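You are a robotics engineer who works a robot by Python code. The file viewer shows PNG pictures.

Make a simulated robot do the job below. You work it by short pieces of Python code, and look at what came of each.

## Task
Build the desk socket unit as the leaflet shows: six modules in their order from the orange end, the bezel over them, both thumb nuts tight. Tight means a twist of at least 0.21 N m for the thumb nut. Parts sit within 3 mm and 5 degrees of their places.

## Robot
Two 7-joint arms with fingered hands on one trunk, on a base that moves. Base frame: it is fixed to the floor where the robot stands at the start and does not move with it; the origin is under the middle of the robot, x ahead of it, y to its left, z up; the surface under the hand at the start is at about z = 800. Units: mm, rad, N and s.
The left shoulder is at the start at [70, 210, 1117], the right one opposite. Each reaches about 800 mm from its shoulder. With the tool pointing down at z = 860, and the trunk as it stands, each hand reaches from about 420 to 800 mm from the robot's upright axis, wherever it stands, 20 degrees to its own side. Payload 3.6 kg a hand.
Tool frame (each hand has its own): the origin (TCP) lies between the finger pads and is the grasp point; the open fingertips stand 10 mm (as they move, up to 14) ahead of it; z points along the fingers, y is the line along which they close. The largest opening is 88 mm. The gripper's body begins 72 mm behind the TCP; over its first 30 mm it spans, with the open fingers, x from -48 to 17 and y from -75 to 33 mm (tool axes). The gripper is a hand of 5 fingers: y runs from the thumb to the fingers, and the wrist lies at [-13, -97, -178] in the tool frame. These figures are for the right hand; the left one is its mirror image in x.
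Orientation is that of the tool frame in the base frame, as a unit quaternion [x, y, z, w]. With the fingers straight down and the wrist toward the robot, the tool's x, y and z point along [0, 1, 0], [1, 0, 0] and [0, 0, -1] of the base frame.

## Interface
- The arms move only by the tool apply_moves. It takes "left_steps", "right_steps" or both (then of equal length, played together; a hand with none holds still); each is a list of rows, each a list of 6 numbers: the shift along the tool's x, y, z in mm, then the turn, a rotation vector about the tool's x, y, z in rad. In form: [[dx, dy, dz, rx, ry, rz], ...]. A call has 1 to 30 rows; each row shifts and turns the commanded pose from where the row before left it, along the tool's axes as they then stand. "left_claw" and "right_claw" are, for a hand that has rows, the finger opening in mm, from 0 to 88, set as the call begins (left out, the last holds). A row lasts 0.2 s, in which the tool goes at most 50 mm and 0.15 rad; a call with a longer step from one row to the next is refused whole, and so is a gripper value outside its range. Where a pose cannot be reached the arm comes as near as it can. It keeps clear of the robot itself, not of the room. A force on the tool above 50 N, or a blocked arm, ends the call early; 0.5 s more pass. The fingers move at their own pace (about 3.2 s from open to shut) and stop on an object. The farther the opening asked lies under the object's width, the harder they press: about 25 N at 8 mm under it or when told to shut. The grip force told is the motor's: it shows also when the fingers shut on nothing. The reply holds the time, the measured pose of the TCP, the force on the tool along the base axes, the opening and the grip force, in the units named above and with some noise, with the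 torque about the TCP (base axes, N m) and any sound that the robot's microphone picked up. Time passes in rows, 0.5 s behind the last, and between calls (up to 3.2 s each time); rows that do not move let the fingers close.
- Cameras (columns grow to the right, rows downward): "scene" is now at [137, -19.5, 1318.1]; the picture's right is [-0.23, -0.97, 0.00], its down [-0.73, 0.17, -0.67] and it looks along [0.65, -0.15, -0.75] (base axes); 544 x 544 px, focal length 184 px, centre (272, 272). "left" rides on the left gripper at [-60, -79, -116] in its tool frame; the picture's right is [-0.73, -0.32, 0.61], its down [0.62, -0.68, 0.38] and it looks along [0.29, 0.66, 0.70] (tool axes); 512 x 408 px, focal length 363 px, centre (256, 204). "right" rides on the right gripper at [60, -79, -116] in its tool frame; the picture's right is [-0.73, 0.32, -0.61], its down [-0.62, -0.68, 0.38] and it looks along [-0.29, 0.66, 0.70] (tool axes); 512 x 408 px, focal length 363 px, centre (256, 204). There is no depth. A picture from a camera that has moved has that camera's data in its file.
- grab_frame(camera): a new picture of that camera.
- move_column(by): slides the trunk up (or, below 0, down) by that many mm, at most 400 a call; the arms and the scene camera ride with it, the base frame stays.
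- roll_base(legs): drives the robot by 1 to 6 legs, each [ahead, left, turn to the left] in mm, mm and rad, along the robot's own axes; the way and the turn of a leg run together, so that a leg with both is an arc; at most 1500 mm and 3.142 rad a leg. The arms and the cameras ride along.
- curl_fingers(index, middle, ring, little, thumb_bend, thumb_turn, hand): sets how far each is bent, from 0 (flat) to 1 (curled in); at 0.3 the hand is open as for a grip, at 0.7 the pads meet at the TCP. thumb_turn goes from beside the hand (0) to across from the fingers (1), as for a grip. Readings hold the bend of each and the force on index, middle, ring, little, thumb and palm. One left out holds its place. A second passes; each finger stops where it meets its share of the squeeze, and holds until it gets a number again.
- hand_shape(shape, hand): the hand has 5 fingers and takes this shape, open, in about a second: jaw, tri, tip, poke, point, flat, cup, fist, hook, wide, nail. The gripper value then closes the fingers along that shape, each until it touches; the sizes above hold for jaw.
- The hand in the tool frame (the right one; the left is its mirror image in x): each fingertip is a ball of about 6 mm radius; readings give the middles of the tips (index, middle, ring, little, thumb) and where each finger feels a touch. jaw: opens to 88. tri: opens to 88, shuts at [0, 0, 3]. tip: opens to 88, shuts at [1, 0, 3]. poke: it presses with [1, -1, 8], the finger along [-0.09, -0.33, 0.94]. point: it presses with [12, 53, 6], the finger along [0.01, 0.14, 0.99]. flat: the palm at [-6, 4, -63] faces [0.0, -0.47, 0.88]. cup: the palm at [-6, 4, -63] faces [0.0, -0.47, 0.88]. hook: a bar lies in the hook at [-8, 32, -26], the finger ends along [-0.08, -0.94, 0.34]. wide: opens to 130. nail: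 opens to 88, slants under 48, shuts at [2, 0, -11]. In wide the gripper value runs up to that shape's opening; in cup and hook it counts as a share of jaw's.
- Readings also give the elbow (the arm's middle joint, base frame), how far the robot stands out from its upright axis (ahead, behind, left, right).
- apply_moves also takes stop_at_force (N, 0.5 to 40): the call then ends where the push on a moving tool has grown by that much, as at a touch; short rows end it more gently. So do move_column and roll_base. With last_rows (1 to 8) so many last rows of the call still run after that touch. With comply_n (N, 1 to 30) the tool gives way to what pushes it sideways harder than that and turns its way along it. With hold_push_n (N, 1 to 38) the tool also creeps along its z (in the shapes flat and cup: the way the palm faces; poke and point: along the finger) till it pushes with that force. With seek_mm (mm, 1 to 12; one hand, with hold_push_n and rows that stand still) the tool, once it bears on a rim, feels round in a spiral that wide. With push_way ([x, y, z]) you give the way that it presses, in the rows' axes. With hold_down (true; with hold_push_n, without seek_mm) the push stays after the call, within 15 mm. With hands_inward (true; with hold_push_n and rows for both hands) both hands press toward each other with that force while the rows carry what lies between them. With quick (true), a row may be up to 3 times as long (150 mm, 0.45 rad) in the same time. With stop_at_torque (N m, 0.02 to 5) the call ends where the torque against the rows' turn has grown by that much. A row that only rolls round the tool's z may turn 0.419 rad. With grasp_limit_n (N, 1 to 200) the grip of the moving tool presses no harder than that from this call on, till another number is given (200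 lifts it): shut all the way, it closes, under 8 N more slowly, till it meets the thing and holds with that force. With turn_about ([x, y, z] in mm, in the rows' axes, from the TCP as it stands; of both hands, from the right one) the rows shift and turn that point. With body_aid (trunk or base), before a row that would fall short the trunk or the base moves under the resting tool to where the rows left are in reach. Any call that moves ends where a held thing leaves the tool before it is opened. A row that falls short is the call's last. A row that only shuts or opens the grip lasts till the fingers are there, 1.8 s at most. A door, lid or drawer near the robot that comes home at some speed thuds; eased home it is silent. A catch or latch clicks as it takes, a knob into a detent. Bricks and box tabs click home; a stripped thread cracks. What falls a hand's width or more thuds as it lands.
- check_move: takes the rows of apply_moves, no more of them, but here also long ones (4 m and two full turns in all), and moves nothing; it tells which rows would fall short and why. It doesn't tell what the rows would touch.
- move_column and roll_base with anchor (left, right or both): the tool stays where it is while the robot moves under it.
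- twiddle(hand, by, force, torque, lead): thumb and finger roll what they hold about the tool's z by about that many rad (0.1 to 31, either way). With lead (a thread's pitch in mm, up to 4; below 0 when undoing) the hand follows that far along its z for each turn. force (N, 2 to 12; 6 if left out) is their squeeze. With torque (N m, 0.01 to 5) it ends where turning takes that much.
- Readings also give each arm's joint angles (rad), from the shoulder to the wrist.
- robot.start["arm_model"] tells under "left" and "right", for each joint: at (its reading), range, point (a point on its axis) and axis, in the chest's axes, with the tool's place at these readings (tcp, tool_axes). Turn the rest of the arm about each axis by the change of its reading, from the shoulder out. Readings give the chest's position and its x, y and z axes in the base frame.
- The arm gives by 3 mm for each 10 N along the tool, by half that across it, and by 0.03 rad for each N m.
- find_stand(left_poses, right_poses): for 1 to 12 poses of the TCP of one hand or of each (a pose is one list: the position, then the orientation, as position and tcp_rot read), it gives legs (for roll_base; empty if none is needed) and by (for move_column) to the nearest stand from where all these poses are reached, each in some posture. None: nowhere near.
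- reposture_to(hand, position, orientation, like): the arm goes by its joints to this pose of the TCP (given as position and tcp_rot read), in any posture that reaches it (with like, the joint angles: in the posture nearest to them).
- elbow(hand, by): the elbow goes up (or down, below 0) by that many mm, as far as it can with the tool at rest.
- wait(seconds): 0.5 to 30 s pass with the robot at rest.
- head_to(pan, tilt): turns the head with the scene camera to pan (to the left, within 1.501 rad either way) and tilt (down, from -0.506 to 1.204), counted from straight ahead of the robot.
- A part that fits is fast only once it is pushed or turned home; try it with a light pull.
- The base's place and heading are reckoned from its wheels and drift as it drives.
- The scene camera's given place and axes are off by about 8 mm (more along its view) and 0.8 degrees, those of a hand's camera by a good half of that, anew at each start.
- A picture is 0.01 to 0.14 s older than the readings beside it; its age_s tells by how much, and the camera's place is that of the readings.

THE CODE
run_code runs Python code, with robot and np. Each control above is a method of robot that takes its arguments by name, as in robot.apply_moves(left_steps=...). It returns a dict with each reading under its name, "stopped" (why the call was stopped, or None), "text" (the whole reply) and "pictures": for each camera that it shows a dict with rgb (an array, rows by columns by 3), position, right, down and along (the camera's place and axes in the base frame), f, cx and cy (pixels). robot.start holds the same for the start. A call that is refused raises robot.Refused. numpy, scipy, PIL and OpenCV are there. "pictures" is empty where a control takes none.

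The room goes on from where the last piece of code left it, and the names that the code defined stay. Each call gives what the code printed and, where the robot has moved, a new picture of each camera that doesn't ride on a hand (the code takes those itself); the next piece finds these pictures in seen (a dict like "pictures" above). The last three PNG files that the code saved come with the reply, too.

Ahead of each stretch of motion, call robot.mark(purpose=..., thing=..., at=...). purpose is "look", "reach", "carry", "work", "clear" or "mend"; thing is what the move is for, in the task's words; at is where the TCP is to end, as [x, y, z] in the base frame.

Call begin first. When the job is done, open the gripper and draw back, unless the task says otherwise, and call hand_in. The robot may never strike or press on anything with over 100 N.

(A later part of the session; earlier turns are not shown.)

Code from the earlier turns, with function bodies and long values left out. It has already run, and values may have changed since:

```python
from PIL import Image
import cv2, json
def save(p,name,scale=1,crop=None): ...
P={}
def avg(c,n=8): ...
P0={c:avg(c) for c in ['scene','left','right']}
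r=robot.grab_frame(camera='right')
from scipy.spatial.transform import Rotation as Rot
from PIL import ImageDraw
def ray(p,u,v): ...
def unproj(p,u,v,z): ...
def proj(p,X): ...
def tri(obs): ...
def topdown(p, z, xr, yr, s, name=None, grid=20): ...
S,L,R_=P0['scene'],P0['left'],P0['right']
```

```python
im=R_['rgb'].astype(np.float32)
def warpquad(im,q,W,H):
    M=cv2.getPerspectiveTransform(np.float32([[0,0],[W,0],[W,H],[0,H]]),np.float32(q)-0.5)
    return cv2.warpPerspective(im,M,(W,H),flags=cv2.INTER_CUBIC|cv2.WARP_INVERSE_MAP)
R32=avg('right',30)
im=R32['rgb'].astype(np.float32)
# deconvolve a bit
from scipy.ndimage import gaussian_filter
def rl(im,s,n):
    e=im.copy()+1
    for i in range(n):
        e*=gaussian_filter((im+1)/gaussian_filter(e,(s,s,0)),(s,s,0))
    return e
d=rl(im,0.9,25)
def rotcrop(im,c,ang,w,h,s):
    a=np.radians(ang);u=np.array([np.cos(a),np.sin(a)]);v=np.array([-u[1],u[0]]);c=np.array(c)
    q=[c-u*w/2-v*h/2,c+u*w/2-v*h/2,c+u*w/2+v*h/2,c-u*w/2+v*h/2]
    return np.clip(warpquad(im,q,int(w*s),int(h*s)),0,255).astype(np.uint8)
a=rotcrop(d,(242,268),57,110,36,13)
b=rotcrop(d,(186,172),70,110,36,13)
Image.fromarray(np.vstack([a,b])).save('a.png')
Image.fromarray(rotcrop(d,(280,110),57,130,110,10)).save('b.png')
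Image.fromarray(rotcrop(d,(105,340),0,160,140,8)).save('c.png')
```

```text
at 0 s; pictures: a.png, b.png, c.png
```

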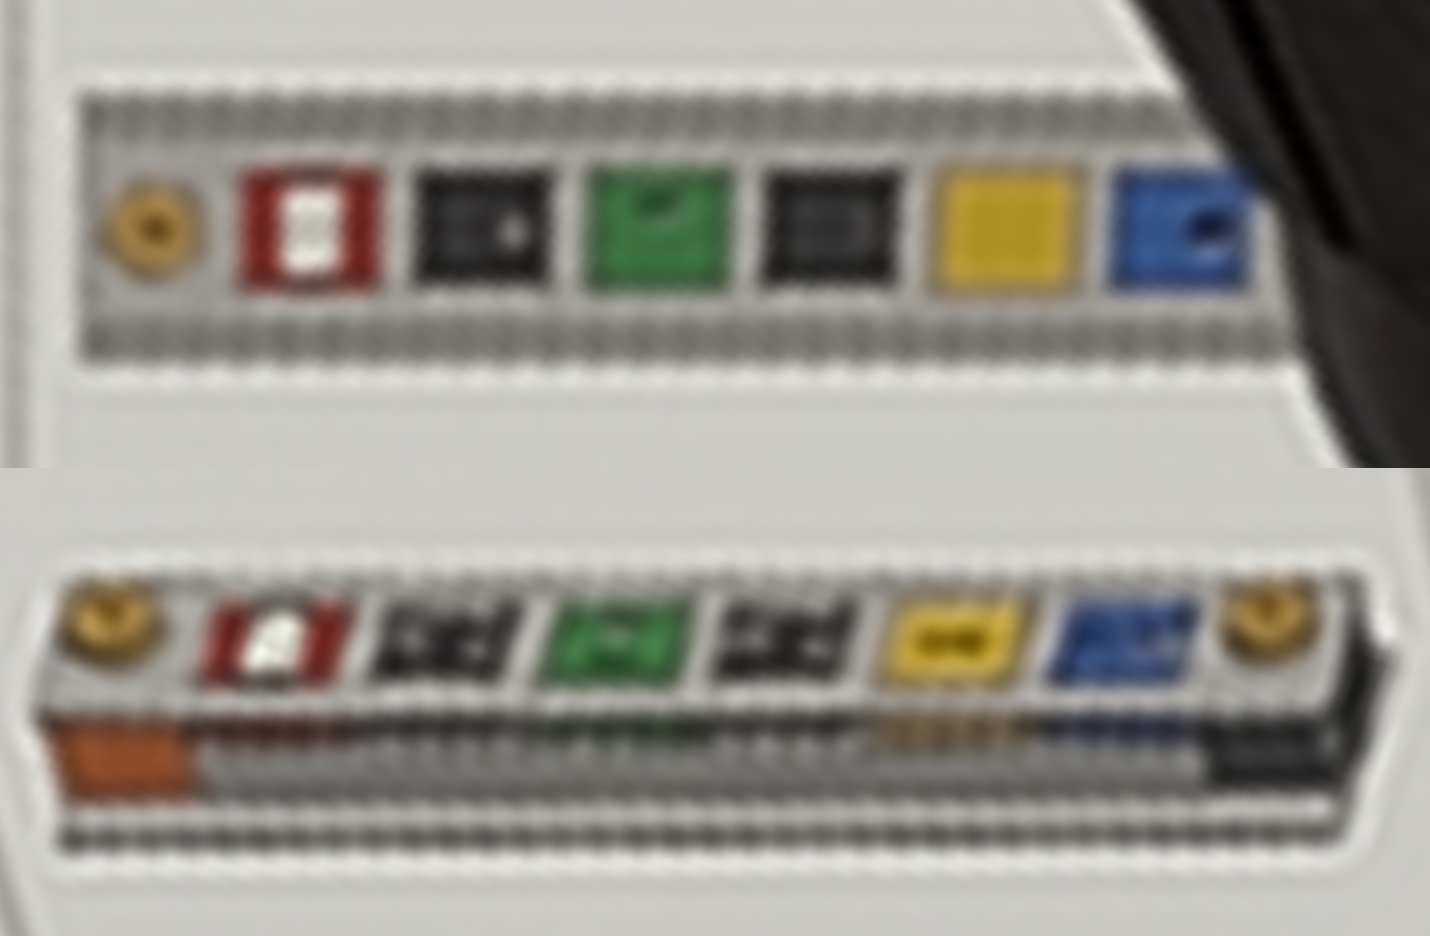

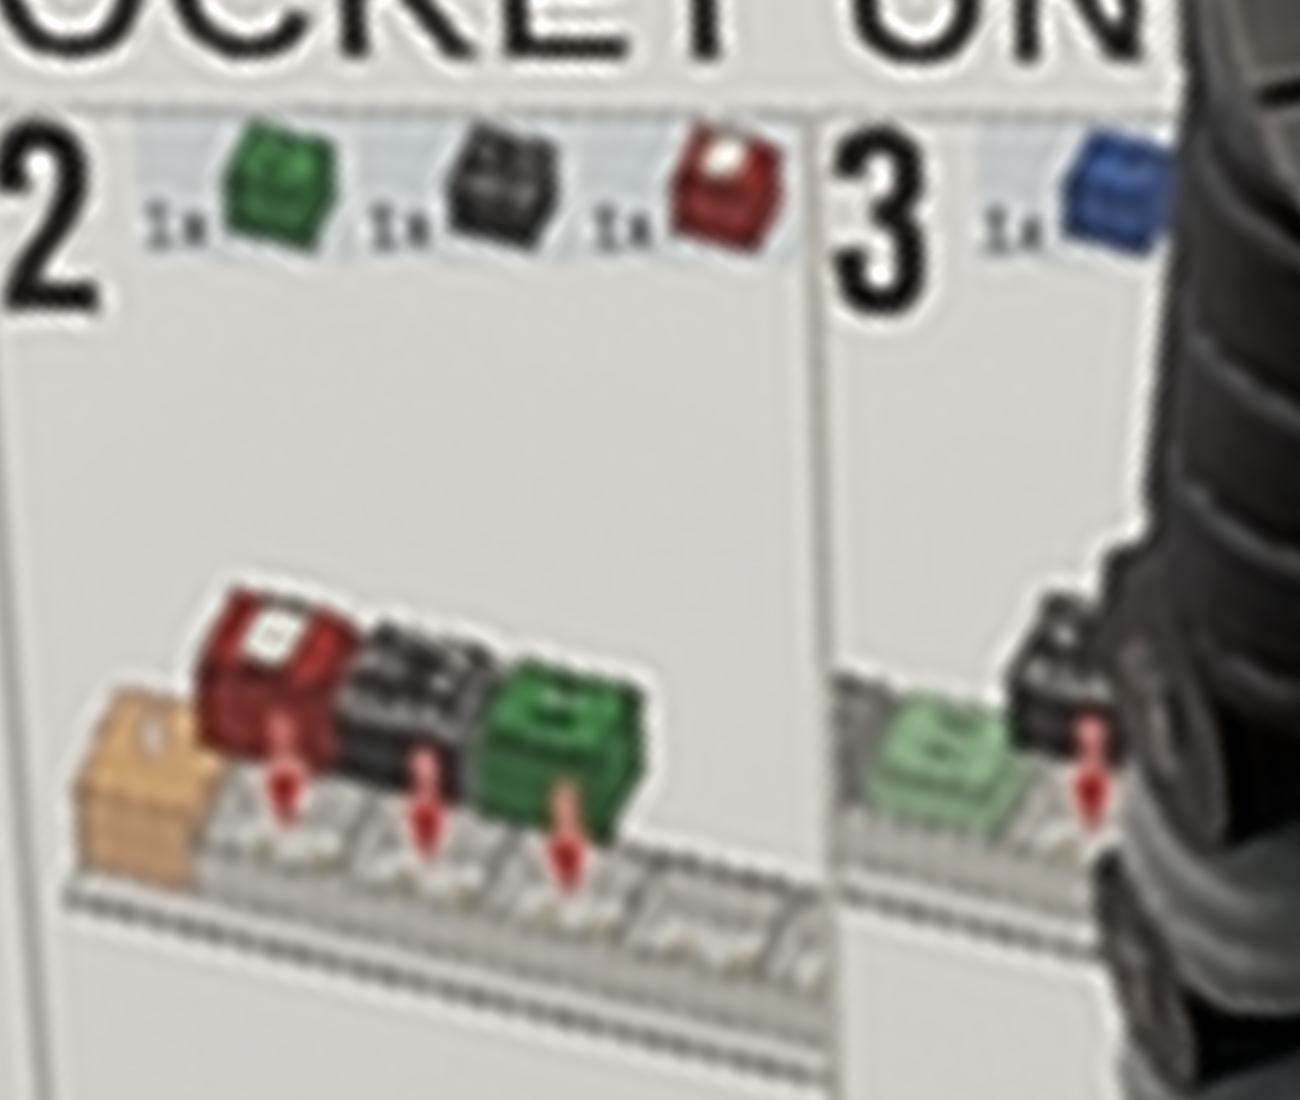

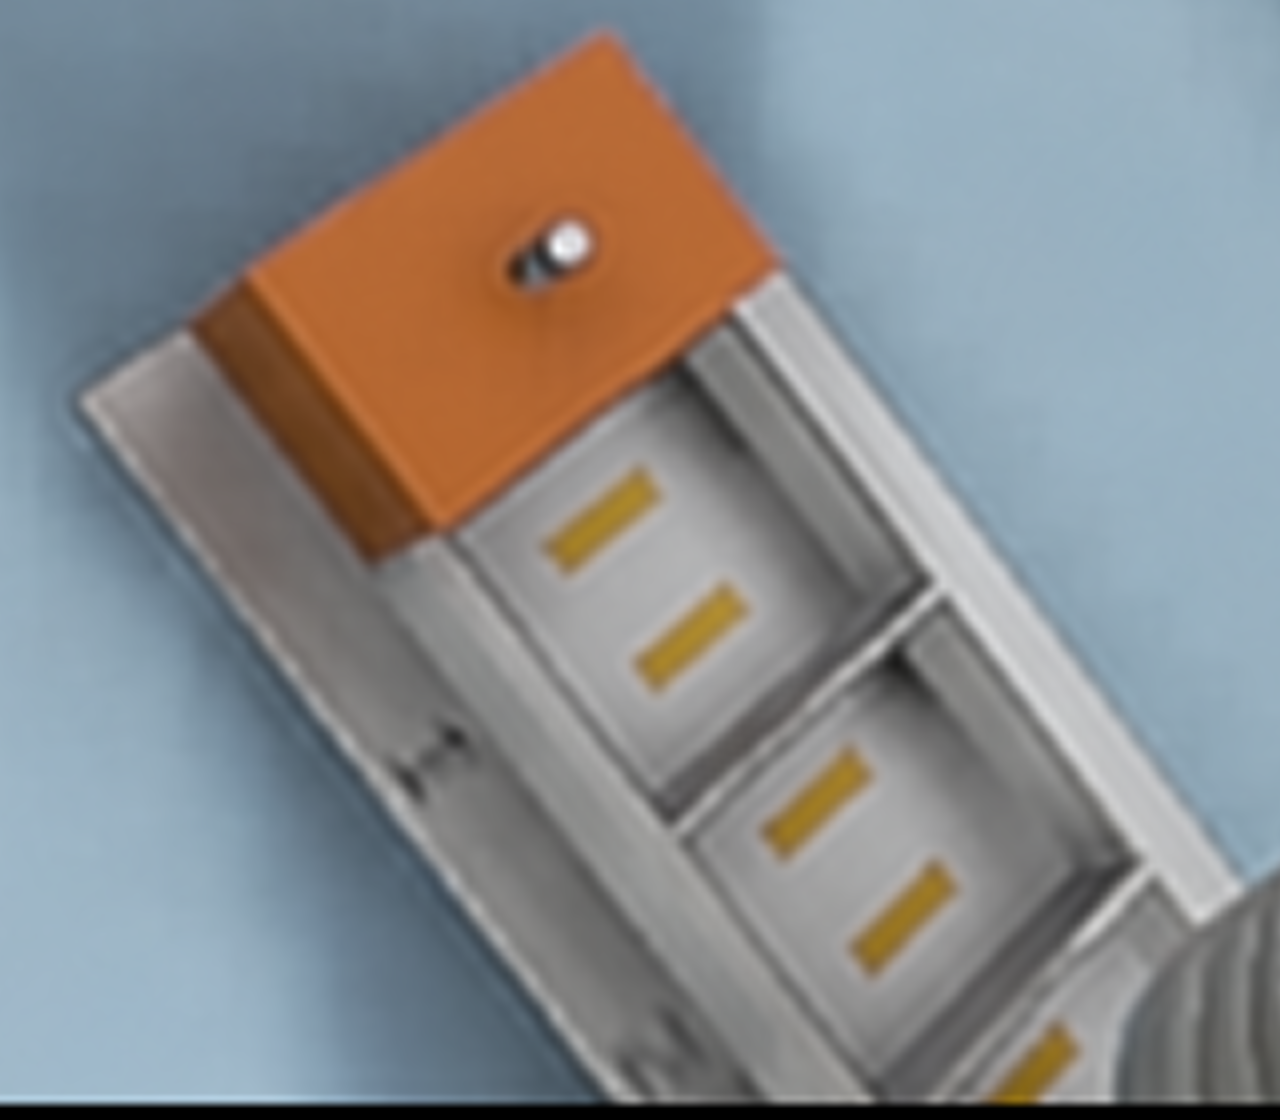

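```python
AM=robot.start['arm_model']
from scipy.optimize import least_squares
def rodr(a,t):
    K=np.array([[0,-a[2],a[1]],[a[2],0,-a[0]],[-a[1],a[0],0]])
    return np.eye(3)+np.sin(t)*K+(1-np.cos(t))*K@K
MM={h:dict(at=np.array(AM[h]['at']),rg=np.array(AM[h]['range']),pt=np.array(AM[h]['point']),ax=np.array([np.array(a)/np.linalg.norm(a) for a in AM[h]['axis']]),tcp=np.array(AM[h]['tcp']),R=np.array(AM[h]['tool_axes']).T) for h in AM}
def fk(h,q,jac=False):
    m=MM[h];R=np.eye(3);t=np.zeros(3);pts=[];axs=[]
    for i in range(7):
        pts.append(R@m['pt'][i]+t);axs.append(R@m['ax'][i])
        Ri=rodr(m['ax'][i],q[i]-m['at'][i]);ti=m['pt'][i]-Ri@m['pt'][i]
        t=R@ti+t;R=R@Ri
    p=R@m['tcp']+t;Rt=R@m['R']
    if jac:
        J=np.zeros((6,7))
        for i in range(7): J[:3,i]=np.cross(axs[i],p-pts[i]);J[3:,i]=axs[i]
        return p,Rt,J,pts
    return p,Rt,pts
def Rdown(yaw):
    # tool y heading 'yaw' (deg) in base
    a=np.radians(yaw);y=np.array([np.cos(a),np.sin(a),0]);z=np.array([0,0,-1.]);return np.stack([np.cross(y,z),y,z],1)
def ik(h,p,R,q0,n=80,center=0.3):
    m=MM[h];q=q0.copy();lo,hi=m['rg'].T
    for it in range(n):
        pp,RR,J,_=fk(h,q,True)
        e=np.r_[(p-pp)/300,Rot.from_matrix(R@RR.T).as_rotvec()];J[:3]/=300
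        ne=np.linalg.norm(e)
        if ne>0.3:e*=0.3/ne
        Ji=J.T@np.linalg.inv(J@J.T+1e-3*np.eye(6))
        g=np.exp(-(q-lo)*5)-np.exp(-(hi-q)*5)
        dq=Ji@e+(np.eye(7)-np.linalg.pinv(J)@J)@g*(center if it<n-8 else 0)
        q=np.clip(q+dq,lo,hi)
    pp,RR,pts=fk(h,q)
    return q,np.linalg.norm(p-pp),np.linalg.norm(Rot.from_matrix(R@RR.T).as_rotvec()),np.min(np.minimum(q-lo,hi-q)),pts[3]
TH=-20
def ab(a,b,z=0):
    t=np.radians(TH);return np.array([a*np.cos(t)-b*np.sin(t),a*np.sin(t)+b*np.cos(t),z])
def toab(p):
    t=np.radians(TH);return np.array([p[0]*np.cos(t)+p[1]*np.sin(t),-p[0]*np.sin(t)+p[1]*np.cos(t)]+list(p[2:]))
mods=dict(red=(645,55,-6),k1=(660,260,-23),green=(612,-22,-8),k2=(720,220,-2),yellow=(715,155,-16),blue=(730,305,20))
def evalstand(h,a,b,hd,zc,sgn,verb=False):
    o=ab(a,b,zc);Rb=rodr([0,0,1],np.radians(TH+hd))
    poses=[(k,np.array([v[0],v[1],835]),v[2]+90*sgn) for k,v in mods.items()]+[('s1',ab(606,-25,835),-20),('s6',ab(606,-270,835),-20),('bez',ab(680,350,820),-20)]
    out=[]
    for k,p,y in poses:
        q,e,er,mg,el=ik(h,Rb.T@(p-o),Rb.T@Rdown(y),MM[h]['at'].copy(),n=50)
        out.append(mg if e<2 and er<.02 else -1)
        if verb:print(k,q.round(2),round(e,1),round(mg,2),el.round())
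    return np.round(out,2)
import time;t0=time.time()
for h,sgn,bs in [('left',1,[-200,-100,0]),('left',-1,[-100,0]),('right',1,[200,300,400])]:
  for b in bs:
    for zc in [1117,1250]:
        print(h,sgn,b,zc,evalstand(h,100,b,0,zc,sgn))
print(time.time()-t0)
```

```text
left 1 -200 1117 [-1.    0.21  0.    0.13  0.14 -1.    0.33  0.31  0.73]
left 1 -200 1250 [ 0.14  0.52  0.09 -1.    0.34 -1.    0.44  0.28  0.16]
left 1 -100 1117 [ 0.    0.02  0.    0.02  0.04 -1.    0.31  0.14  0.75]
left 1 -100 1250 [ 0.08  0.29  0.06  0.21  0.21 -1.    0.32  0.13  0.91]
left 1 0 1117 [ 0.01 -1.    0.03 -1.    0.01 -1.    0.32 -1.    0.64]
left 1 0 1250 [ 0.06  0.14  0.05  0.12  0.13  0.08  0.29 -1.    0.91]
left -1 -100 1117 [ 0.31 -1.    0.43 -1.   -1.   -1.    0.31  0.14  0.75]
left -1 -100 1250 [ 0.43 -1.    0.58 -1.   -1.   -1.    0.32  0.13  0.91]
left -1 0 1117 [ 0.47  0.02  0.55  0.18  0.14  0.27  0.32 -1.    0.64]
left -1 0 1250 [ 0.63  0.1   0.73  0.2   0.16  0.25  0.29 -1.    0.91]
right 1 200 1117 [-1.   -1.   -1.   -1.   -1.   -1.    0.42  0.21  0.16]
right 1 200 1250 [-1.   -1.   -1.   -1.   -1.   -1.    0.13  0.42 -1.  ]
right 1 300 1117 [-1.   -1.   -1.   -1.   -1.   -1.    0.54 -1.    0.39]
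right 1 300 1250 [-1.   -1.   -1.   -1.   -1.   -1.    0.25 -1.    0.39]
right 1 400 1117 [-1.   -1.   -1.   -1.   -1.   -1.    0.44 -1.    0.43]
right 1 400 1250 [-1.   -1.   -1.   -1.   -1.   -1.    0.55 -1.    0.36]
2.5155556201934814
at 0 s; pictures: none, as the robot has not moved
```

```python
def evalstand2(h,a,b,hd,zc,sgn,verb=False):
    o=ab(a,b,zc);Rb=rodr([0,0,1],np.radians(TH+hd))
    poses=[(k,np.array([v[0],v[1],835]),v[2]+90*sgn) for k,v in mods.items()]+[('s1',ab(606,-25,835),-20),('s6',ab(606,-270,835),-20),('n2',ab(606,-315,850),-40),('bez',ab(680,350,820),-20)]
    qm=ik(h,Rb.T@(ab(590,100,900)-o),Rb.T@Rdown(-20),MM[h]['at'].copy(),n=40)[0]
    out=[]
    for k,p,y in poses:
        q,e,er,mg,el=ik(h,Rb.T@(p-o),Rb.T@Rdown(y),qm,n=40,center=0.5)
        out.append(mg if e<2 and er<.02 else -e/100-er)
        if verb:print(k,q.round(2),round(e,1),round(mg,2),el.round())
    return np.round(out,2)
res=[];t0=time.time()
rng=np.random.default_rng(0)
for i in range(700):
    c=(rng.uniform(20,170),rng.uniform(-300,100),rng.uniform(-35,25),rng.uniform(1117,1400),int(rng.choice([-1,1])))
    o=evalstand2('left',*c);res.append((o.min(),c,o))
res.sort(key=lambda r:-r[0])
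for s in [1,-1]:
    for r in [r for r in res if r[1][4]==s][:10]:print(r[0],np.round(r[1]),r[2])
print(time.time()-t0)
save(S,'s.png',2.5)
```

```text
0.02 [ 6.800e+01 -6.200e+01 -1.500e+01  1.228e+03  1.000e+00] [0.03 0.26 0.02 0.15 0.15 0.12 0.28 0.27 0.31 0.81]
0.02 [ 4.400e+01 -4.600e+01 -2.300e+01  1.235e+03  1.000e+00] [0.02 0.36 0.02 0.18 0.17 0.14 0.29 0.3  0.44 0.82]
0.02 [ 1.560e+02 -1.140e+02  8.000e+00  1.168e+03  1.000e+00] [0.02 0.14 0.05 0.09 0.1  0.05 0.28 0.05 0.06 0.77]
0.01 [ 6.700e+01 -3.400e+01 -1.300e+01  1.212e+03  1.000e+00] [0.01 0.15 0.03 0.09 0.1  0.08 0.28 0.19 0.15 0.79]
0.0 [ 1.44e+02 -8.20e+01  4.00e+00  1.22e+03  1.00e+00] [0.04 0.18 0.03 0.13 0.13 0.09 0.26 0.03 0.   0.76]
0.0 [ 1.610e+02 -1.430e+02  3.000e+00  1.167e+03  1.000e+00] [0.   0.18 0.   0.09 0.09 0.08 0.24 0.18 0.22 0.83]
0.0 [ 1.010e+02 -3.700e+01 -8.000e+00  1.241e+03  1.000e+00] [0.04 0.18 0.   0.13 0.13 0.12 0.26 0.08 0.03 0.76]
0.0 [ 7.60e+01 -4.80e+01 -1.90e+01  1.23e+03  1.00e+00] [0.   0.3  0.   0.14 0.12 0.15 0.24 0.26 0.36 0.82]
-0.04 [ 3.900e+01 -1.000e+01 -1.800e+01  1.171e+03  1.000e+00] [-0.04  0.05  0.    0.    0.02  0.    0.28  0.23  0.19  0.79]
-0.05 [ 1.280e+02 -1.410e+02 -5.000e+00  1.173e+03  1.000e+00] [-0.05  0.24  0.    0.11  0.1   0.09  0.24  0.24  0.34  0.88]
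0.16 [ 8.500e+01  3.600e+01 -2.400e+01  1.208e+03 -1.000e+00] [0.56 0.34 0.65 0.47 0.34 0.5  0.19 0.19 0.16 0.76]
0.15 [ 4.500e+01  2.300e+01 -3.400e+01  1.223e+03 -1.000e+00] [0.82 0.15 0.45 0.27 0.26 0.19 0.21 0.28 0.42 0.83]
0.12 [ 1.270e+02  2.600e+01 -2.700e+01  1.129e+03 -1.000e+00] [0.49 0.17 0.35 0.31 0.3  0.34 0.12 0.2  0.3  0.52]
0.12 [ 1.130e+02  2.800e+01 -2.800e+01  1.307e+03 -1.000e+00] [0.77 0.32 0.62 0.44 0.48 0.12 0.16 0.23 0.19 0.85]
0.11 [ 1.340e+02  4.200e+01 -2.700e+01  1.263e+03 -1.000e+00] [0.71 0.44 0.59 0.58 0.59 0.5  0.11 0.2  0.21 0.76]
0.11 [ 5.800e+01  9.700e+01 -3.300e+01  1.149e+03 -1.000e+00] [0.62 0.26 0.53 0.43 0.4  0.48 0.19 0.21 0.11 0.66]
0.11 [ 1.000e+02 -2.800e+01 -2.600e+01  1.207e+03 -1.000e+00] [0.71 0.11 0.48 0.25 0.13 0.16 0.14 0.23 0.34 0.86]
0.11 [ 1.440e+02 -1.700e+01 -1.900e+01  1.266e+03 -1.000e+00] [0.85 0.26 0.63 0.4  0.36 0.33 0.11 0.19 0.25 0.81]
0.1 [ 1.500e+02 -2.000e+00 -2.300e+01  1.141e+03 -1.000e+00] [0.51 0.26 0.35 0.28 0.28 0.41 0.1  0.2  0.29 0.54]
0.09 [ 1.240e+02  7.100e+01 -3.100e+01  1.282e+03 -1.000e+00] [0.73 0.5  0.11 0.63 0.65 0.16 0.13 0.15 0.09 0.77]
106.49913763999939
at 0 s; pictures: s.png
```

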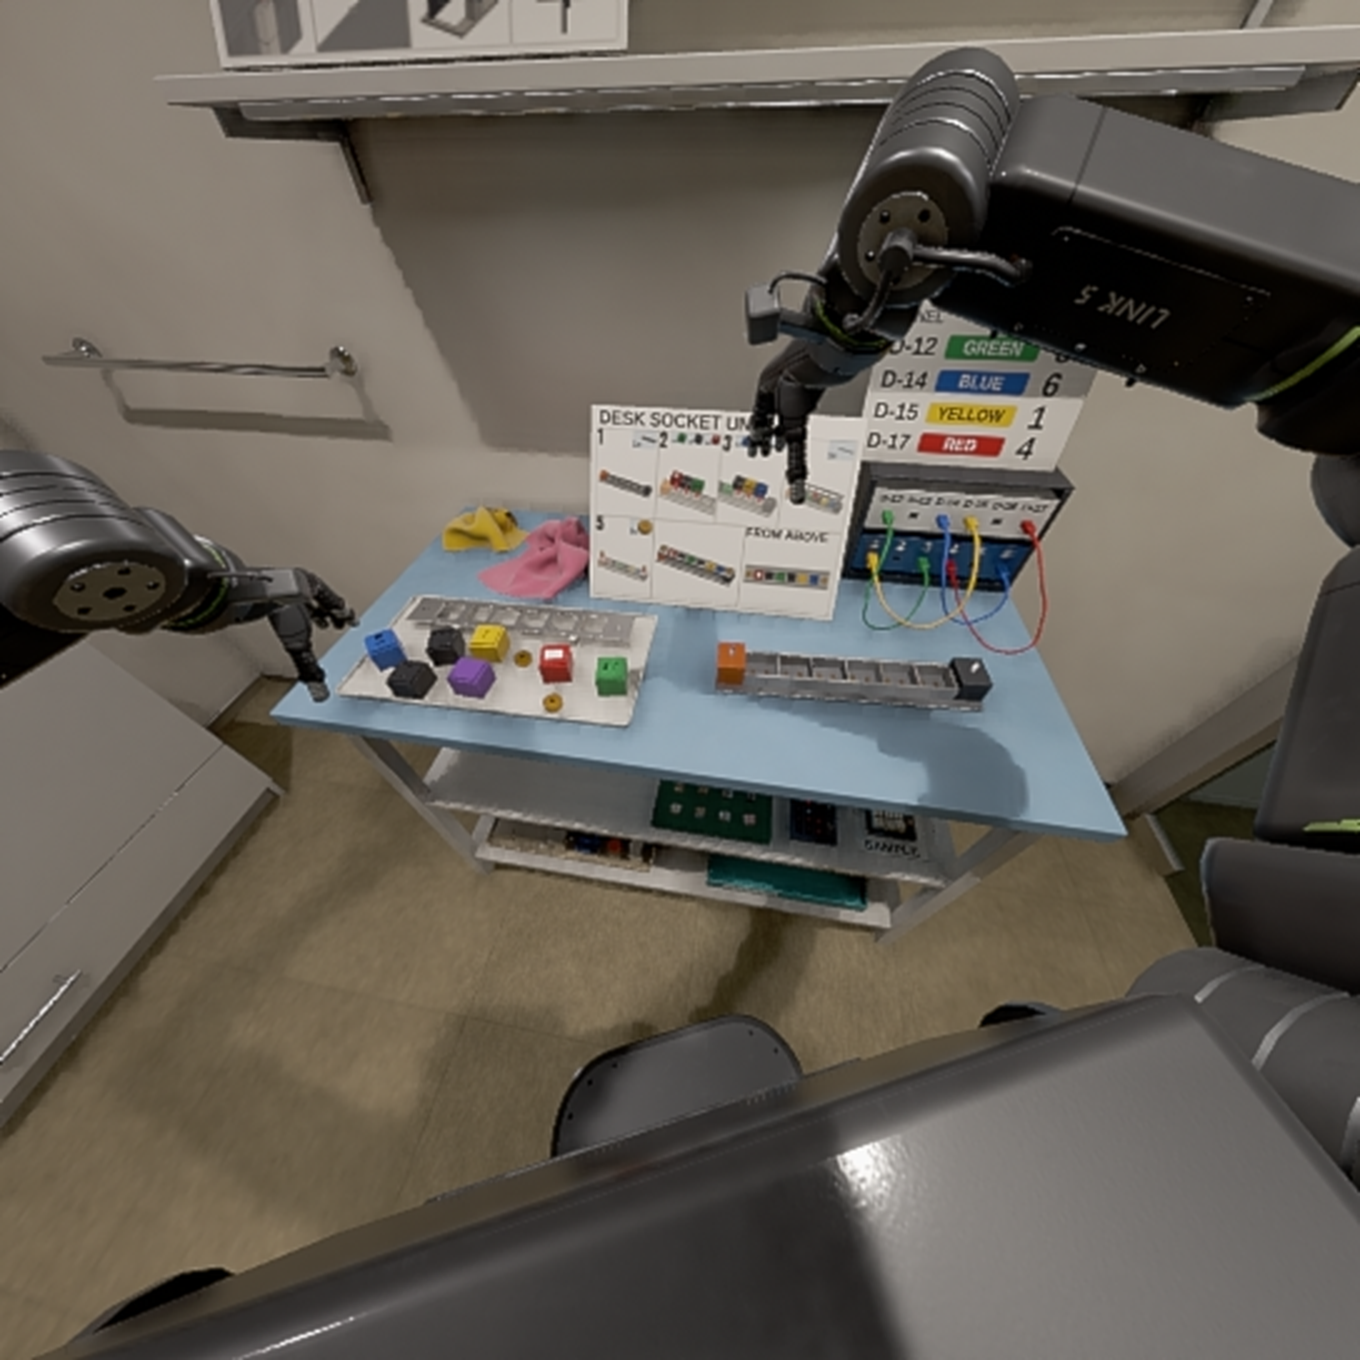

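```python
np.set_printoptions(suppress=True,precision=3,linewidth=160)
def pose(r,h='left'):
    return np.array(r[h+'_position'],float),Rot.from_quat(r[h+'_tcp_rot']).as_matrix()
def rows_between(poses):
    out=[]
    for (p0,R0),(p1,R1) in zip(poses[:-1],poses[1:]):
        out.append([float(x) for x in np.r_[R0.T@(p1-p0),Rot.from_matrix(R0.T@R1).as_rotvec()]])
    return out
def virt(a,b,hd,zc):
    o=ab(a,b,zc-1117);Rb=rodr([0,0,1],np.radians(TH+hd))
    seq=[]
    for i,k in enumerate(['red','k1','green','k2','yellow','blue']):
        v=mods[k];s=ab(606,-25-49*i)
        seq.append([(np.array([v[0],v[1],900]),v[2]-90),(np.array([v[0],v[1],835]),v[2]-90),(np.array([v[0],v[1],900]),v[2]-90),(s+[0,0,900],-20),(s+[0,0,835],-20),(s+[0,0,890],-20)])
    for part in [seq[0]+seq[1]+seq[2],seq[0]+seq[3]+seq[4]+seq[5]+[(ab(606,-315,850),-40)]]:
        ps=[pose(robot.start)]+[(Rb.T@(p-o),Rb.T@Rdown(y)) for p,y in part]
        r=robot.check_move(left_steps=rows_between(ps));print((a,b,hd,zc),r['text'])
for c in [(110,20,-25,1240),(100,0,-25,1240),(110,30,-28,1280),(90,30,-25,1200)]:
    print(evalstand2('left',*c,-1,verb=(c[0]==110 and c[1]==20)));virt(*c)
```

```text
red [-0.24  1.65 -0.65  1.73 -0.44  0.43  1.37] 0.0 0.78 [ 91. 517.   0.]
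k1 [ 0.29  1.65 -1.47  1.16 -0.11  1.09  0.6 ] 0.0 0.33 [ 71. 518.  -3.]
green [ 1.06  1.5  -1.83  1.87  2.05 -0.36 -1.12] 0.0 0.64 [106. 514. -30.]
k2 [ 0.21  1.59 -1.25  1.1  -0.06  0.94  0.93] 0.0 0.47 [ 80. 517. -18.]
yellow [ 0.    1.52 -0.8   1.19 -0.46  0.98  1.08] 0.0 0.43 [ 87. 515. -35.]
blue [ 0.51  1.59 -1.81  0.92  0.39  0.97  0.89] 0.0 0.44 [ 72. 517. -23.]
s1 [ 1.45  0.61 -2.22  1.93  0.53 -1.27  2.21] 0.0 0.15 [328. 366. -48.]
s6 [ 1.32 -0.14 -2.06  0.99  0.91 -1.19  1.93] 0.0 0.22 [355. 141. -86.]
n2 [ 1.24 -0.14 -1.85  0.91  0.75 -1.05  1.52] 0.0 0.26 [ 349.  140. -102.]
bez [ 0.95  1.56 -1.79  1.68  0.33 -0.4   1.59] 0.0 0.77 [ 89. 516. -24.]
[0.78 0.33 0.64 0.47 0.43 0.44 0.15 0.22 0.26 0.77]
(110, 20, -25, 1240) every row is in reach
left fingertips at the last pose, as now bent (base frame): [[555.0, 95.0, 766.0], [550.0, 108.0, 765.0], [544.0, 121.0, 768.0], [537.0, 132.0, 784.0], [463.0, 58.0, 768.0]]
Traceback (most recent call last):
  File "code7", line 20, in <module>
    print(evalstand2('left',*c,-1,verb=(c[0]==110 and c[1]==20)));virt(*c)
                                                                  ~~~~^^^^
  File "code7", line 18, in virt
    r=robot.check_move(left_steps=rows_between(ps));print((a,b,hd,zc),r['text'])
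Refused: row 19 goes too far
at 0 s; pictures: scene
```

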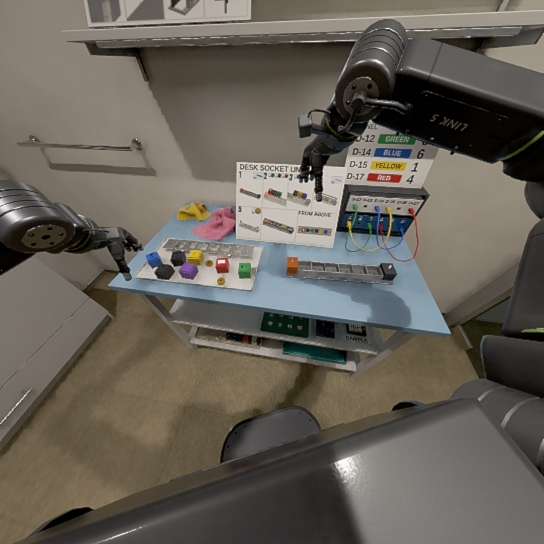

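```python
def virt(a,b,hd,zc):
    o=ab(a,b,zc-1117);Rb=rodr([0,0,1],np.radians(TH+hd))
    seq=[]
    for i,k in enumerate(['red','k1','green','k2','yellow','blue']):
        v=mods[k];s=ab(606,-25-49*i)
        seq.append([(np.array([v[0],v[1],900]),v[2]-90),(np.array([v[0],v[1],835]),v[2]-90),(np.array([v[0],v[1],900]),v[2]-90),(s+[0,0,900],-20),(s+[0,0,835],-20),(s+[0,0,890],-20)])
    bz=[(ab(680,350,890),-20),(ab(680,350,815),-20),(ab(680,350,890),-20),(ab(606,-148,890),-20),(ab(606,-148,840),-20)]
    for part in [seq[0]+seq[1]+seq[2],seq[2][:4]+seq[3]+seq[4],seq[4][:1]+seq[5]+bz+[(ab(606,-320,850),-20),(ab(606,-320,850),-80)]]:
        ps=[pose(robot.start)]+[(Rb.T@(p-o),Rb.T@Rdown(y)) for p,y in part]
        try: r=robot.check_move(left_steps=rows_between(ps));print((a,b,hd,zc),r['text'].split('\nleft fingertips')[0])
        except robot.Refused as e: print(e)
for c in [(110,20,-25,1240),(100,0,-25,1240),(110,30,-28,1280),(90,30,-25,1200),(110,10,-25,1117)]:
    print(evalstand2('left',*c,-1));virt(*c)
# table edge
for u,v in [(273,712),(1125,832)]: print(toab(unproj(S,u/2.5,v/2.5,800)))
for u,v in [(480,872),(885,942),(283,795),(0,1120),(1115,785),(1183,870)]: print('floor',toab(unproj(S,u/2.5,v/2.5,0)))
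for u,v in [(660,1030),(1020,1005)]: print('base',(unproj(S,u/2.5,v/2.5,250)))
```

```text
[0.78 0.33 0.64 0.47 0.43 0.44 0.15 0.22 0.26 0.77]
(110, 20, -25, 1240) every row is in reach
(110, 20, -25, 1240) every row is in reach
(110, 20, -25, 1240) every row is in reach
[0.86 0.23 0.7  0.36 0.31 0.31 0.16 0.23 0.34 0.8 ]
(100, 0, -25, 1240) every row is in reach
(100, 0, -25, 1240) left hand would fall short: row 6 (row 6: joint 3, 5 at its end (1 is at the shoulder); short by 18.0 mm and 0.0 rad; another posture of the arm reaches the last pose; with body_aid the robot looks for a place from which the rows are in reach)
(100, 0, -25, 1240) every row is in reach
[0.86 0.34 0.63 0.47 0.49 0.15 0.15 0.24 0.25 0.8 ]
(110, 30, -28, 1280) every row is in reach
(110, 30, -28, 1280) left hand would fall short: row 6, 12 (row 6: joint 3, 5 at its end (1 is at the shoulder); short by 34.0 mm and 0.0 rad; another posture of the arm reaches the last pose; with body_aid the robot looks for a place from which the rows are in reach)
(110, 30, -28, 1280) every row is in reach
[0.42 0.32 0.61 0.46 0.39 0.46 0.17 0.23 0.25 0.76]
(90, 30, -25, 1200) every row is in reach
(90, 30, -25, 1200) every row is in reach
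(90, 30, -25, 1200) every row is in reach
[0.58 0.11 0.42 0.25 0.22 0.28 0.14 0.22 0.32 0.61]
(110, 10, -25, 1117) left hand would fall short: row 10, 11, 12, 13, 16, 17, 18 (row 10: joint 2, 4, 5 at its end (1 is at the shoulder); short by 202.0 mm and 0.593 rad; another posture of the arm reaches the last pose; with body_aid the robot looks for a place from which the rows are in reach)
(110, 10, -25, 1117) every row is in reach
(110, 10, -25, 1117) every row is in reach
[466.647 650.456 800.   ]
[ 419.246 -462.659  800.   ]
floor [522.62  637.193   0.   ]
floor [ 475.715 -459.497    0.   ]
floor [ 677.238 1348.029    0.   ]
floor [ -74.675 1422.219    0.   ]
floor [ 1020.143 -1271.204     0.   ]
floor [  758.316 -1325.149     0.   ]
base [225.92   -3.325 250.   ]
base [ 104.598 -681.136  250.   ]
at 0 s; pictures: scene
```

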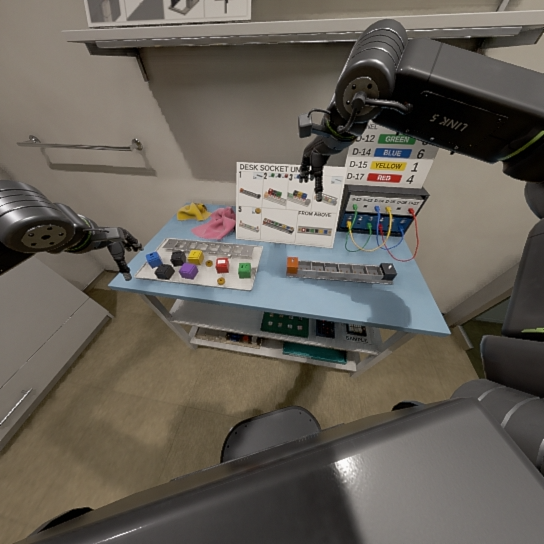

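```python
fr=[robot.grab_frame(camera='left') for _ in range(3)]
print(fr[0].keys())
for f in fr: print(f['pictures']['left']['position'],f['pictures']['left']['along'])
V={}  # left views
V['v0']=avg('left',16);V['v0']['r']=robot.start
robot.mark(purpose='reach',thing='red module',at=[645,55,835])
r=robot.move_column(by=100);print(r['text'])
V['v1']=avg('left',16);V['v1']['r']=r
S1=avg('scene');R1=avg('right')
th=-np.pi/4-0.004
Vm=np.array([[np.sin(th),-(1-np.cos(th))],[1-np.cos(th),np.sin(th)]])/th
leg=np.linalg.solve(Vm,ab(95,28)[:2]-[1.9,-3.2]);print(leg)
r=robot.roll_base(legs=[[float(leg[0]),float(leg[1]),float(th)]]);print(r['text'])
V['v2']=avg('left',16);V['v2']['r']=r;last=r
S2=avg('scene');R2=avg('right')
save(V['v1'],'a.png',2);save(V['v2'],'b.png',2.5);save(R2,'c.png',2)
```

```text
dict_keys(['stopped', 'text', 'taken', 'pictures'])
[ 437.7  176.2 1126.4] [ 0.656  0.289 -0.697]
[ 437.7  176.2 1126.4] [ 0.656  0.289 -0.697]
[ 437.7  176.2 1126.4] [ 0.656  0.289 -0.697]
t: 1.9
left_position: [517.5, 235.2, 1109.6]
left_tcp_rot: [0.707, 0.708, -0.001, 0.0]
left_wrist_force: [-0.1, 0.3, -0.1]
left_wrist_torque: [-0.02, 0.02, -0.01]
left_finger_gap: 87.8
left_grip_force: 0.0
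left_shape: jaw
left_bend: [0.3, 0.3, 0.3, 0.3, 0.3, 0.97]
left_finger forces: [0.1, 0.1, 0.0, 0.1, 0.0, 0.0]
left_fingertips: [[-5.1, 49.1, 2.0], [9.9, 49.8, 3.2], [23.9, 49.9, 0.0], [35.8, 48.5, -16.3], [-0.2, -49.8, 1.1]]
left_joint angles: [1.576, 1.093, -1.332, 2.065, 1.157, -1.414, 0.97]
left_elbow: [235.5, 471.4, 1219.5]
right_position: [533.3, -197.8, 1227.0]
right_tcp_rot: [0.707, 0.707, 0.0, -0.002]
right_wrist_force: [-0.6, 0.6, 1.2]
right_wrist_torque: [0.03, 0.02, 0.0]
right_finger_gap: 87.9
right_grip_force: 0.1
right_shape: jaw
right_bend: [0.3, 0.3, 0.3, 0.3, 0.3, 0.97]
right_finger forces: [0.1, 0.0, 0.0, 0.1, 0.0, 0.0]
right_fingertips: [[4.9, 48.9, 1.8], [-8.7, 50.2, 3.0], [-22.9, 50.3, 0.3], [-37.1, 47.8, -16.0], [-0.6, -49.7, 0.9]]
right_joint angles: [2.152, 0.883, -1.696, 1.833, -1.656, 1.412, -2.18]
right_elbow: [251.5, -429.2, 1333.8]
trunk travel left (down, up): [-753.0, 187.0]
robot x, y, heading: [1.9, -3.2, 0.004]
stands out: [598.0, 267.0, 539.0, 497.0]
chest position: [5.1, -0.2, 1215.8]
chest axes: [[1.0, 0.0, -0.003], [0.0, 1.0, -0.0001], [0.003, 0.0001, 1.0]]
head pan, tilt: [-0.232, 0.84]
[93.036 35.441]
t: 4.5
left_position: [628.4, -200.5, 1110.2]
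left_tcp_rot: [0.925, 0.381, 0.0, -0.001]
left_wrist_force: [0.3, -1.1, 0.2]
left_wrist_torque: [-0.01, 0.01, 0.03]
left_finger_gap: 87.8
left_grip_force: 0.0
left_shape: jaw
left_bend: [0.3, 0.3, 0.3, 0.3, 0.3, 0.97]
left_finger forces: [0.0, 0.1, 0.0, 0.0, 0.0, 0.0]
left_fingertips: [[-5.1, 49.1, 2.0], [9.9, 49.8, 3.2], [23.9, 49.9, 0.0], [35.8, 48.5, -16.3], [-0.2, -49.8, 1.1]]
left_joint angles: [1.576, 1.094, -1.332, 2.065, 1.157, -1.414, 0.97]
left_elbow: [594.6, 159.9, 1224.6]
right_position: [330.5, -520.1, 1228.6]
right_tcp_rot: [0.925, 0.38, 0.001, -0.001]
right_wrist_force: [0.3, 0.4, 0.0]
right_wrist_torque: [0.02, 0.0, 0.0]
right_finger_gap: 87.9
right_grip_force: 0.1
right_shape: jaw
right_bend: [0.3, 0.3, 0.3, 0.3, 0.3, 0.97]
right_finger forces: [0.0, 0.1, 0.0, 0.1, 0.0, 0.0]
right_fingertips: [[4.9, 48.9, 1.8], [-8.7, 50.2, 3.0], [-22.9, 50.3, 0.3], [-37.1, 47.8, -16.0], [-0.6, -49.7, 0.9]]
right_joint angles: [2.154, 0.883, -1.696, 1.834, -1.656, 1.414, -2.18]
right_elbow: [-30.6, -483.9, 1334.8]
trunk travel left (down, up): [-752.0, 188.0]
robot x, y, heading: [95.1, -1.1, -0.787]
stands out: [596.0, 267.0, 540.0, 497.0]
chest position: [98.0, -4.0, 1215.5]
chest axes: [[0.7047, -0.7095, -0.0023], [0.7095, 0.7047, -0.0004], [0.0019, -0.0013, 1.0]]
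head pan, tilt: [-0.232, 0.84]
at 4 s; pictures: scene, a.png, b.png, c.png
```

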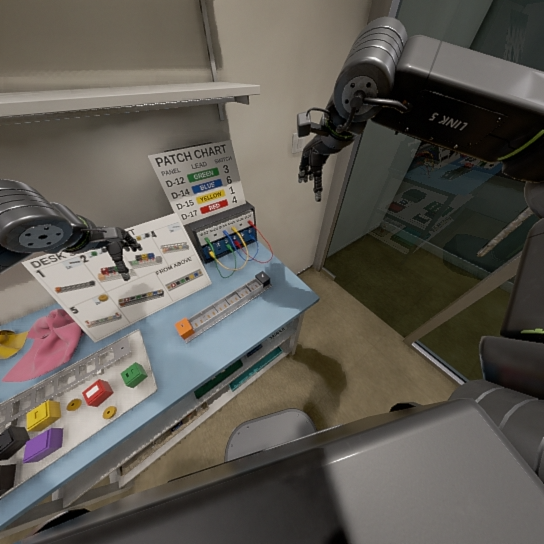

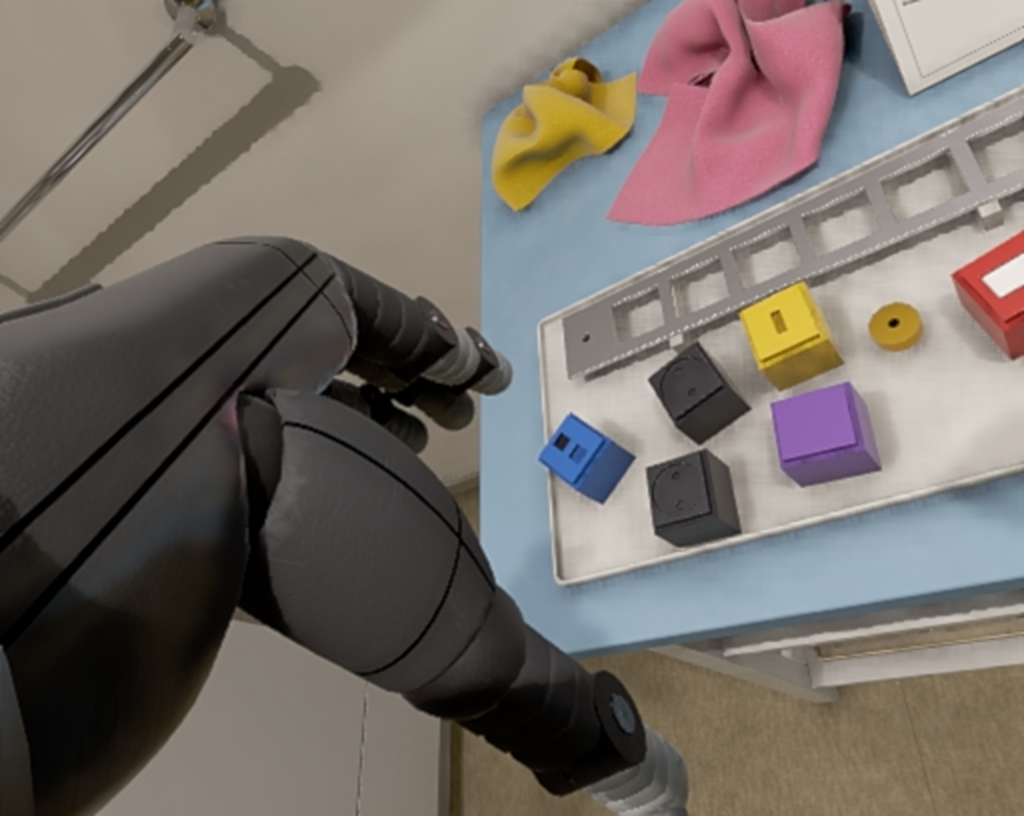

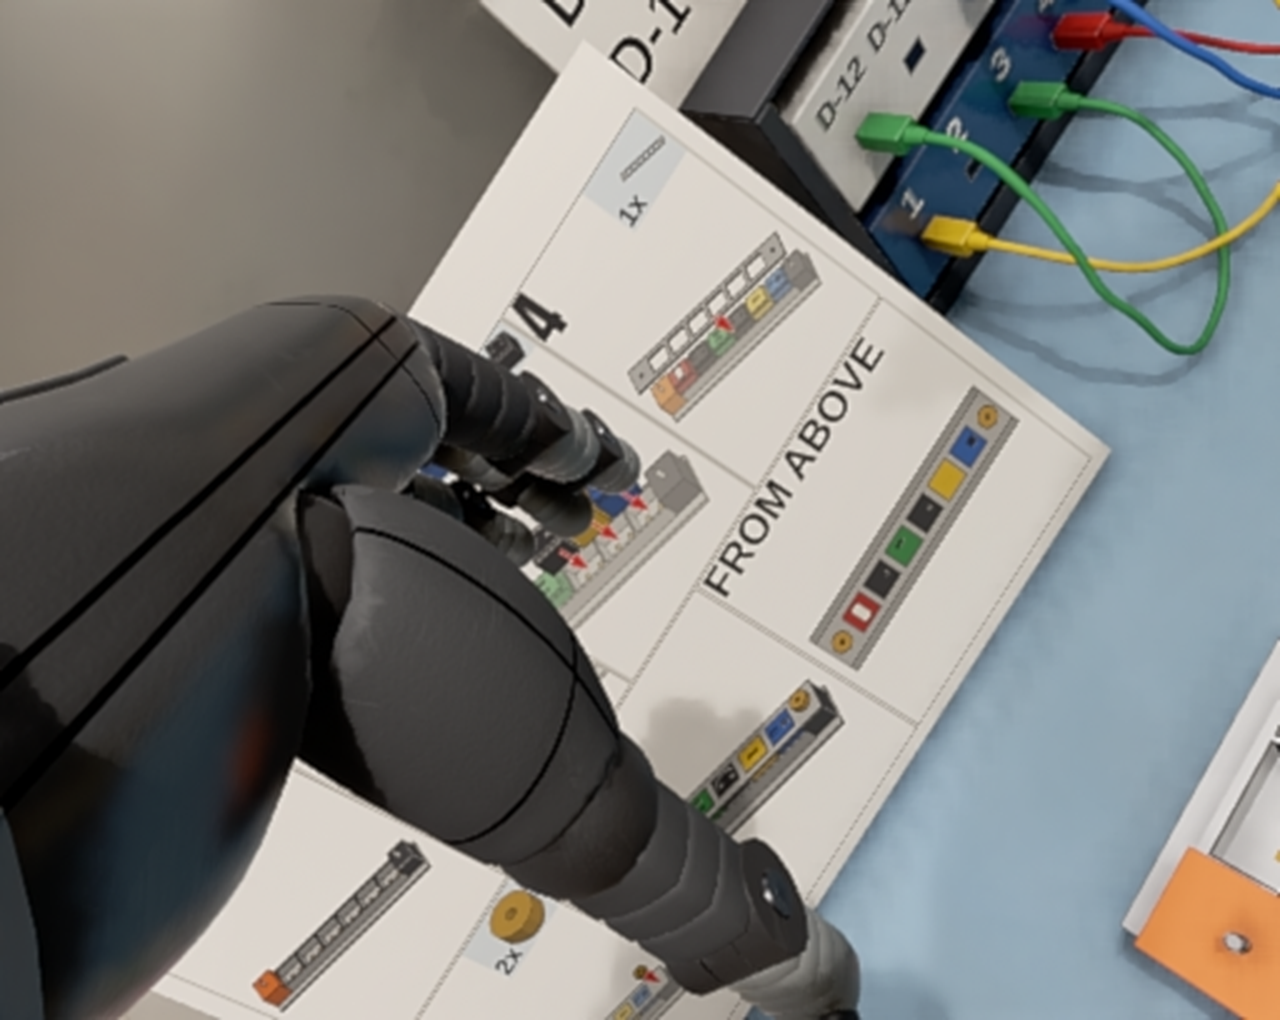

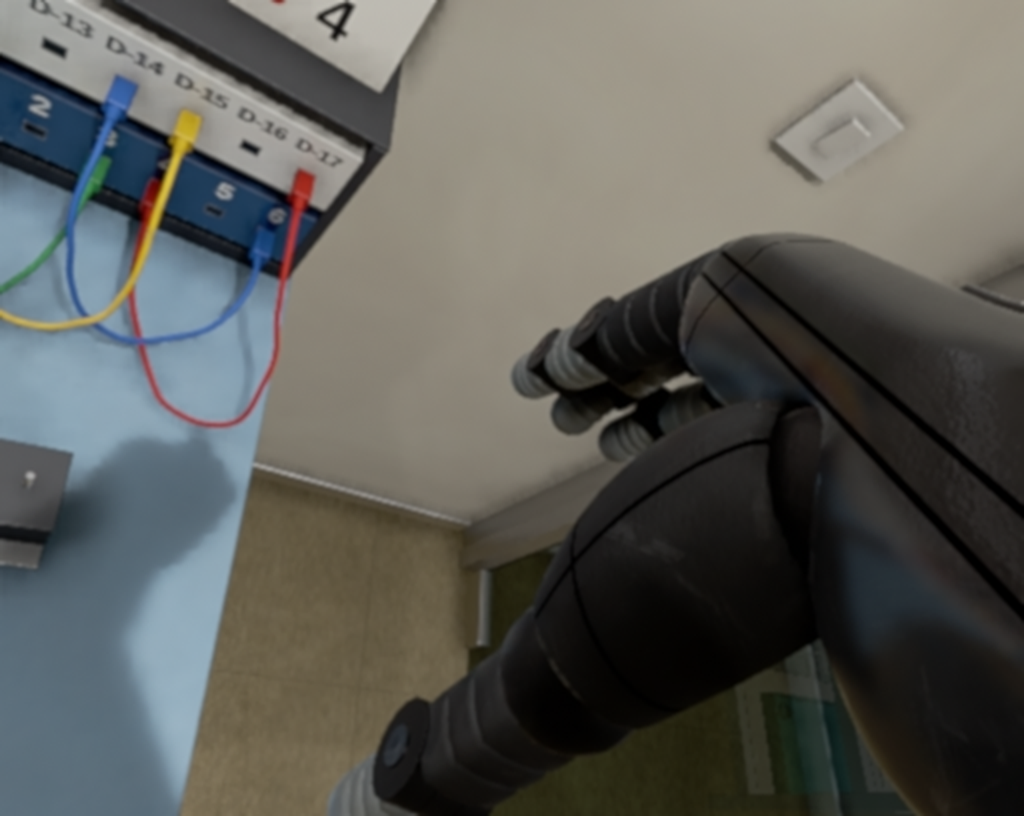

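```python
a=rotcrop(V['v2']['rgb'].astype(np.float32),(366,211),-57,135,36,10.6)
b=rotcrop(V['v2']['rgb'].astype(np.float32),(290,315),-42,135,36,10.6)
Image.fromarray(np.vstack([a,b])).save('a.png')
save(V['v1'],'b.png',8,(262,135,430,280))
p0,R0=pose(last)
for i,k in enumerate(['red','k1','green','k2','yellow','blue']):
    v=mods[k];s=ab(606,-25-49*i)
    seq=[(s+[0,0,900],-20),(np.array([v[0],v[1],900]),v[2]+90),(np.array([v[0],v[1],835]),v[2]+90),(np.array([v[0],v[1],900]),v[2]+90),(s+[0,0,900],-20),(s+[0,0,835],-20)]
    r=robot.check_move(left_steps=rows_between([(p0,R0)]+[(p,Rdown(y)) for p,y in seq]));print(k,r['text'].split('\nleft fingertips')[0])
print(evalstand2('left',90,31,-25,1216,1,True))
```

```text
red left hand would fall short: row 2, 3, 4, 5 (row 2: joint 3, 6 at its end (1 is at the shoulder); short by 137.0 mm and 0.838 rad; another posture of the arm reaches the last pose; with body_aid the robot looks for a place from which the rows are in reach)
k1 left hand would fall short: row 2, 3, 4, 5 (row 2: joint 3, 6 at its end (1 is at the shoulder); short by 346.0 mm and 0.942 rad; another posture of the arm reaches the last pose; with body_aid the robot looks for a place from which the rows are in reach)
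green left hand would fall short: row 2, 3, 4, 5 (row 2: joint 3, 6, 7 at its end (1 is at the shoulder); short by 86.0 mm and 0.506 rad; another posture of the arm reaches the last pose; with body_aid the robot looks for a place from which the rows are in reach)
k2 left hand would fall short: row 2, 3, 4, 5 (row 2: joint 3, 6 at its end (1 is at the shoulder); short by 310.0 mm and 0.942 rad; another posture of the arm reaches the last pose; with body_aid the robot looks for a place from which the rows are in reach)
yellow left hand would fall short: row 2, 3, 4, 5 (row 2: joint 3, 6 at its end (1 is at the shoulder); short by 236.0 mm and 0.628 rad; another posture of the arm reaches the last pose; with body_aid the robot looks for a place from which the rows are in reach)
blue left hand would fall short: row 2, 3, 4, 5 (row 2: joint 3, 6 at its end (1 is at the shoulder); short by 406.0 mm and 1.134 rad; another posture of the arm reaches the last pose; with body_aid the robot looks for a place from which the rows are in reach)
red [ 1.72  1.07 -2.47  1.82  1.36 -1.41  3.  ] 7.8 0.0 [232. 470.   2.]
k1 [ 0.74  1.75 -1.61  1.94  0.82 -1.22  2.55] 0.0 0.19 [ 49. 517.  18.]
green [ 1.7   0.81 -2.46  1.8   1.5  -1.41  3.  ] 6.7 0.0 [293. 420.   7.]
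k2 [ 1.37  1.5  -2.04  1.59  1.13 -1.41  2.59] 3.9 0.0 [112. 514. -22.]
yellow [ 1.52  1.4  -2.2   1.71  1.04 -1.41  2.59] 4.0 0.0 [140. 509. -20.]
blue [ 1.26  1.52 -1.98  1.28  1.37 -1.4   2.58] 0.0 0.01 [105. 515. -24.]
s1 [ 1.53  0.6  -2.22  1.9   0.62 -1.24  2.16] 0.0 0.18 [333. 363. -28.]
s6 [ 1.36 -0.16 -2.03  0.91  0.96 -1.18  1.83] 0.0 0.23 [356. 135. -75.]
n2 [ 1.28 -0.18 -1.82  0.81  0.81 -1.03  1.41] 0.0 0.23 [350. 129. -91.]
bez [ 1.06  1.56 -1.8   1.69  0.54 -0.45  1.37] 0.0 0.76 [ 91. 517. -21.]
[-0.15  0.19 -0.25 -0.06 -0.06  0.01  0.18  0.23  0.23  0.76]
at 4 s; pictures: scene, a.png, b.png
```

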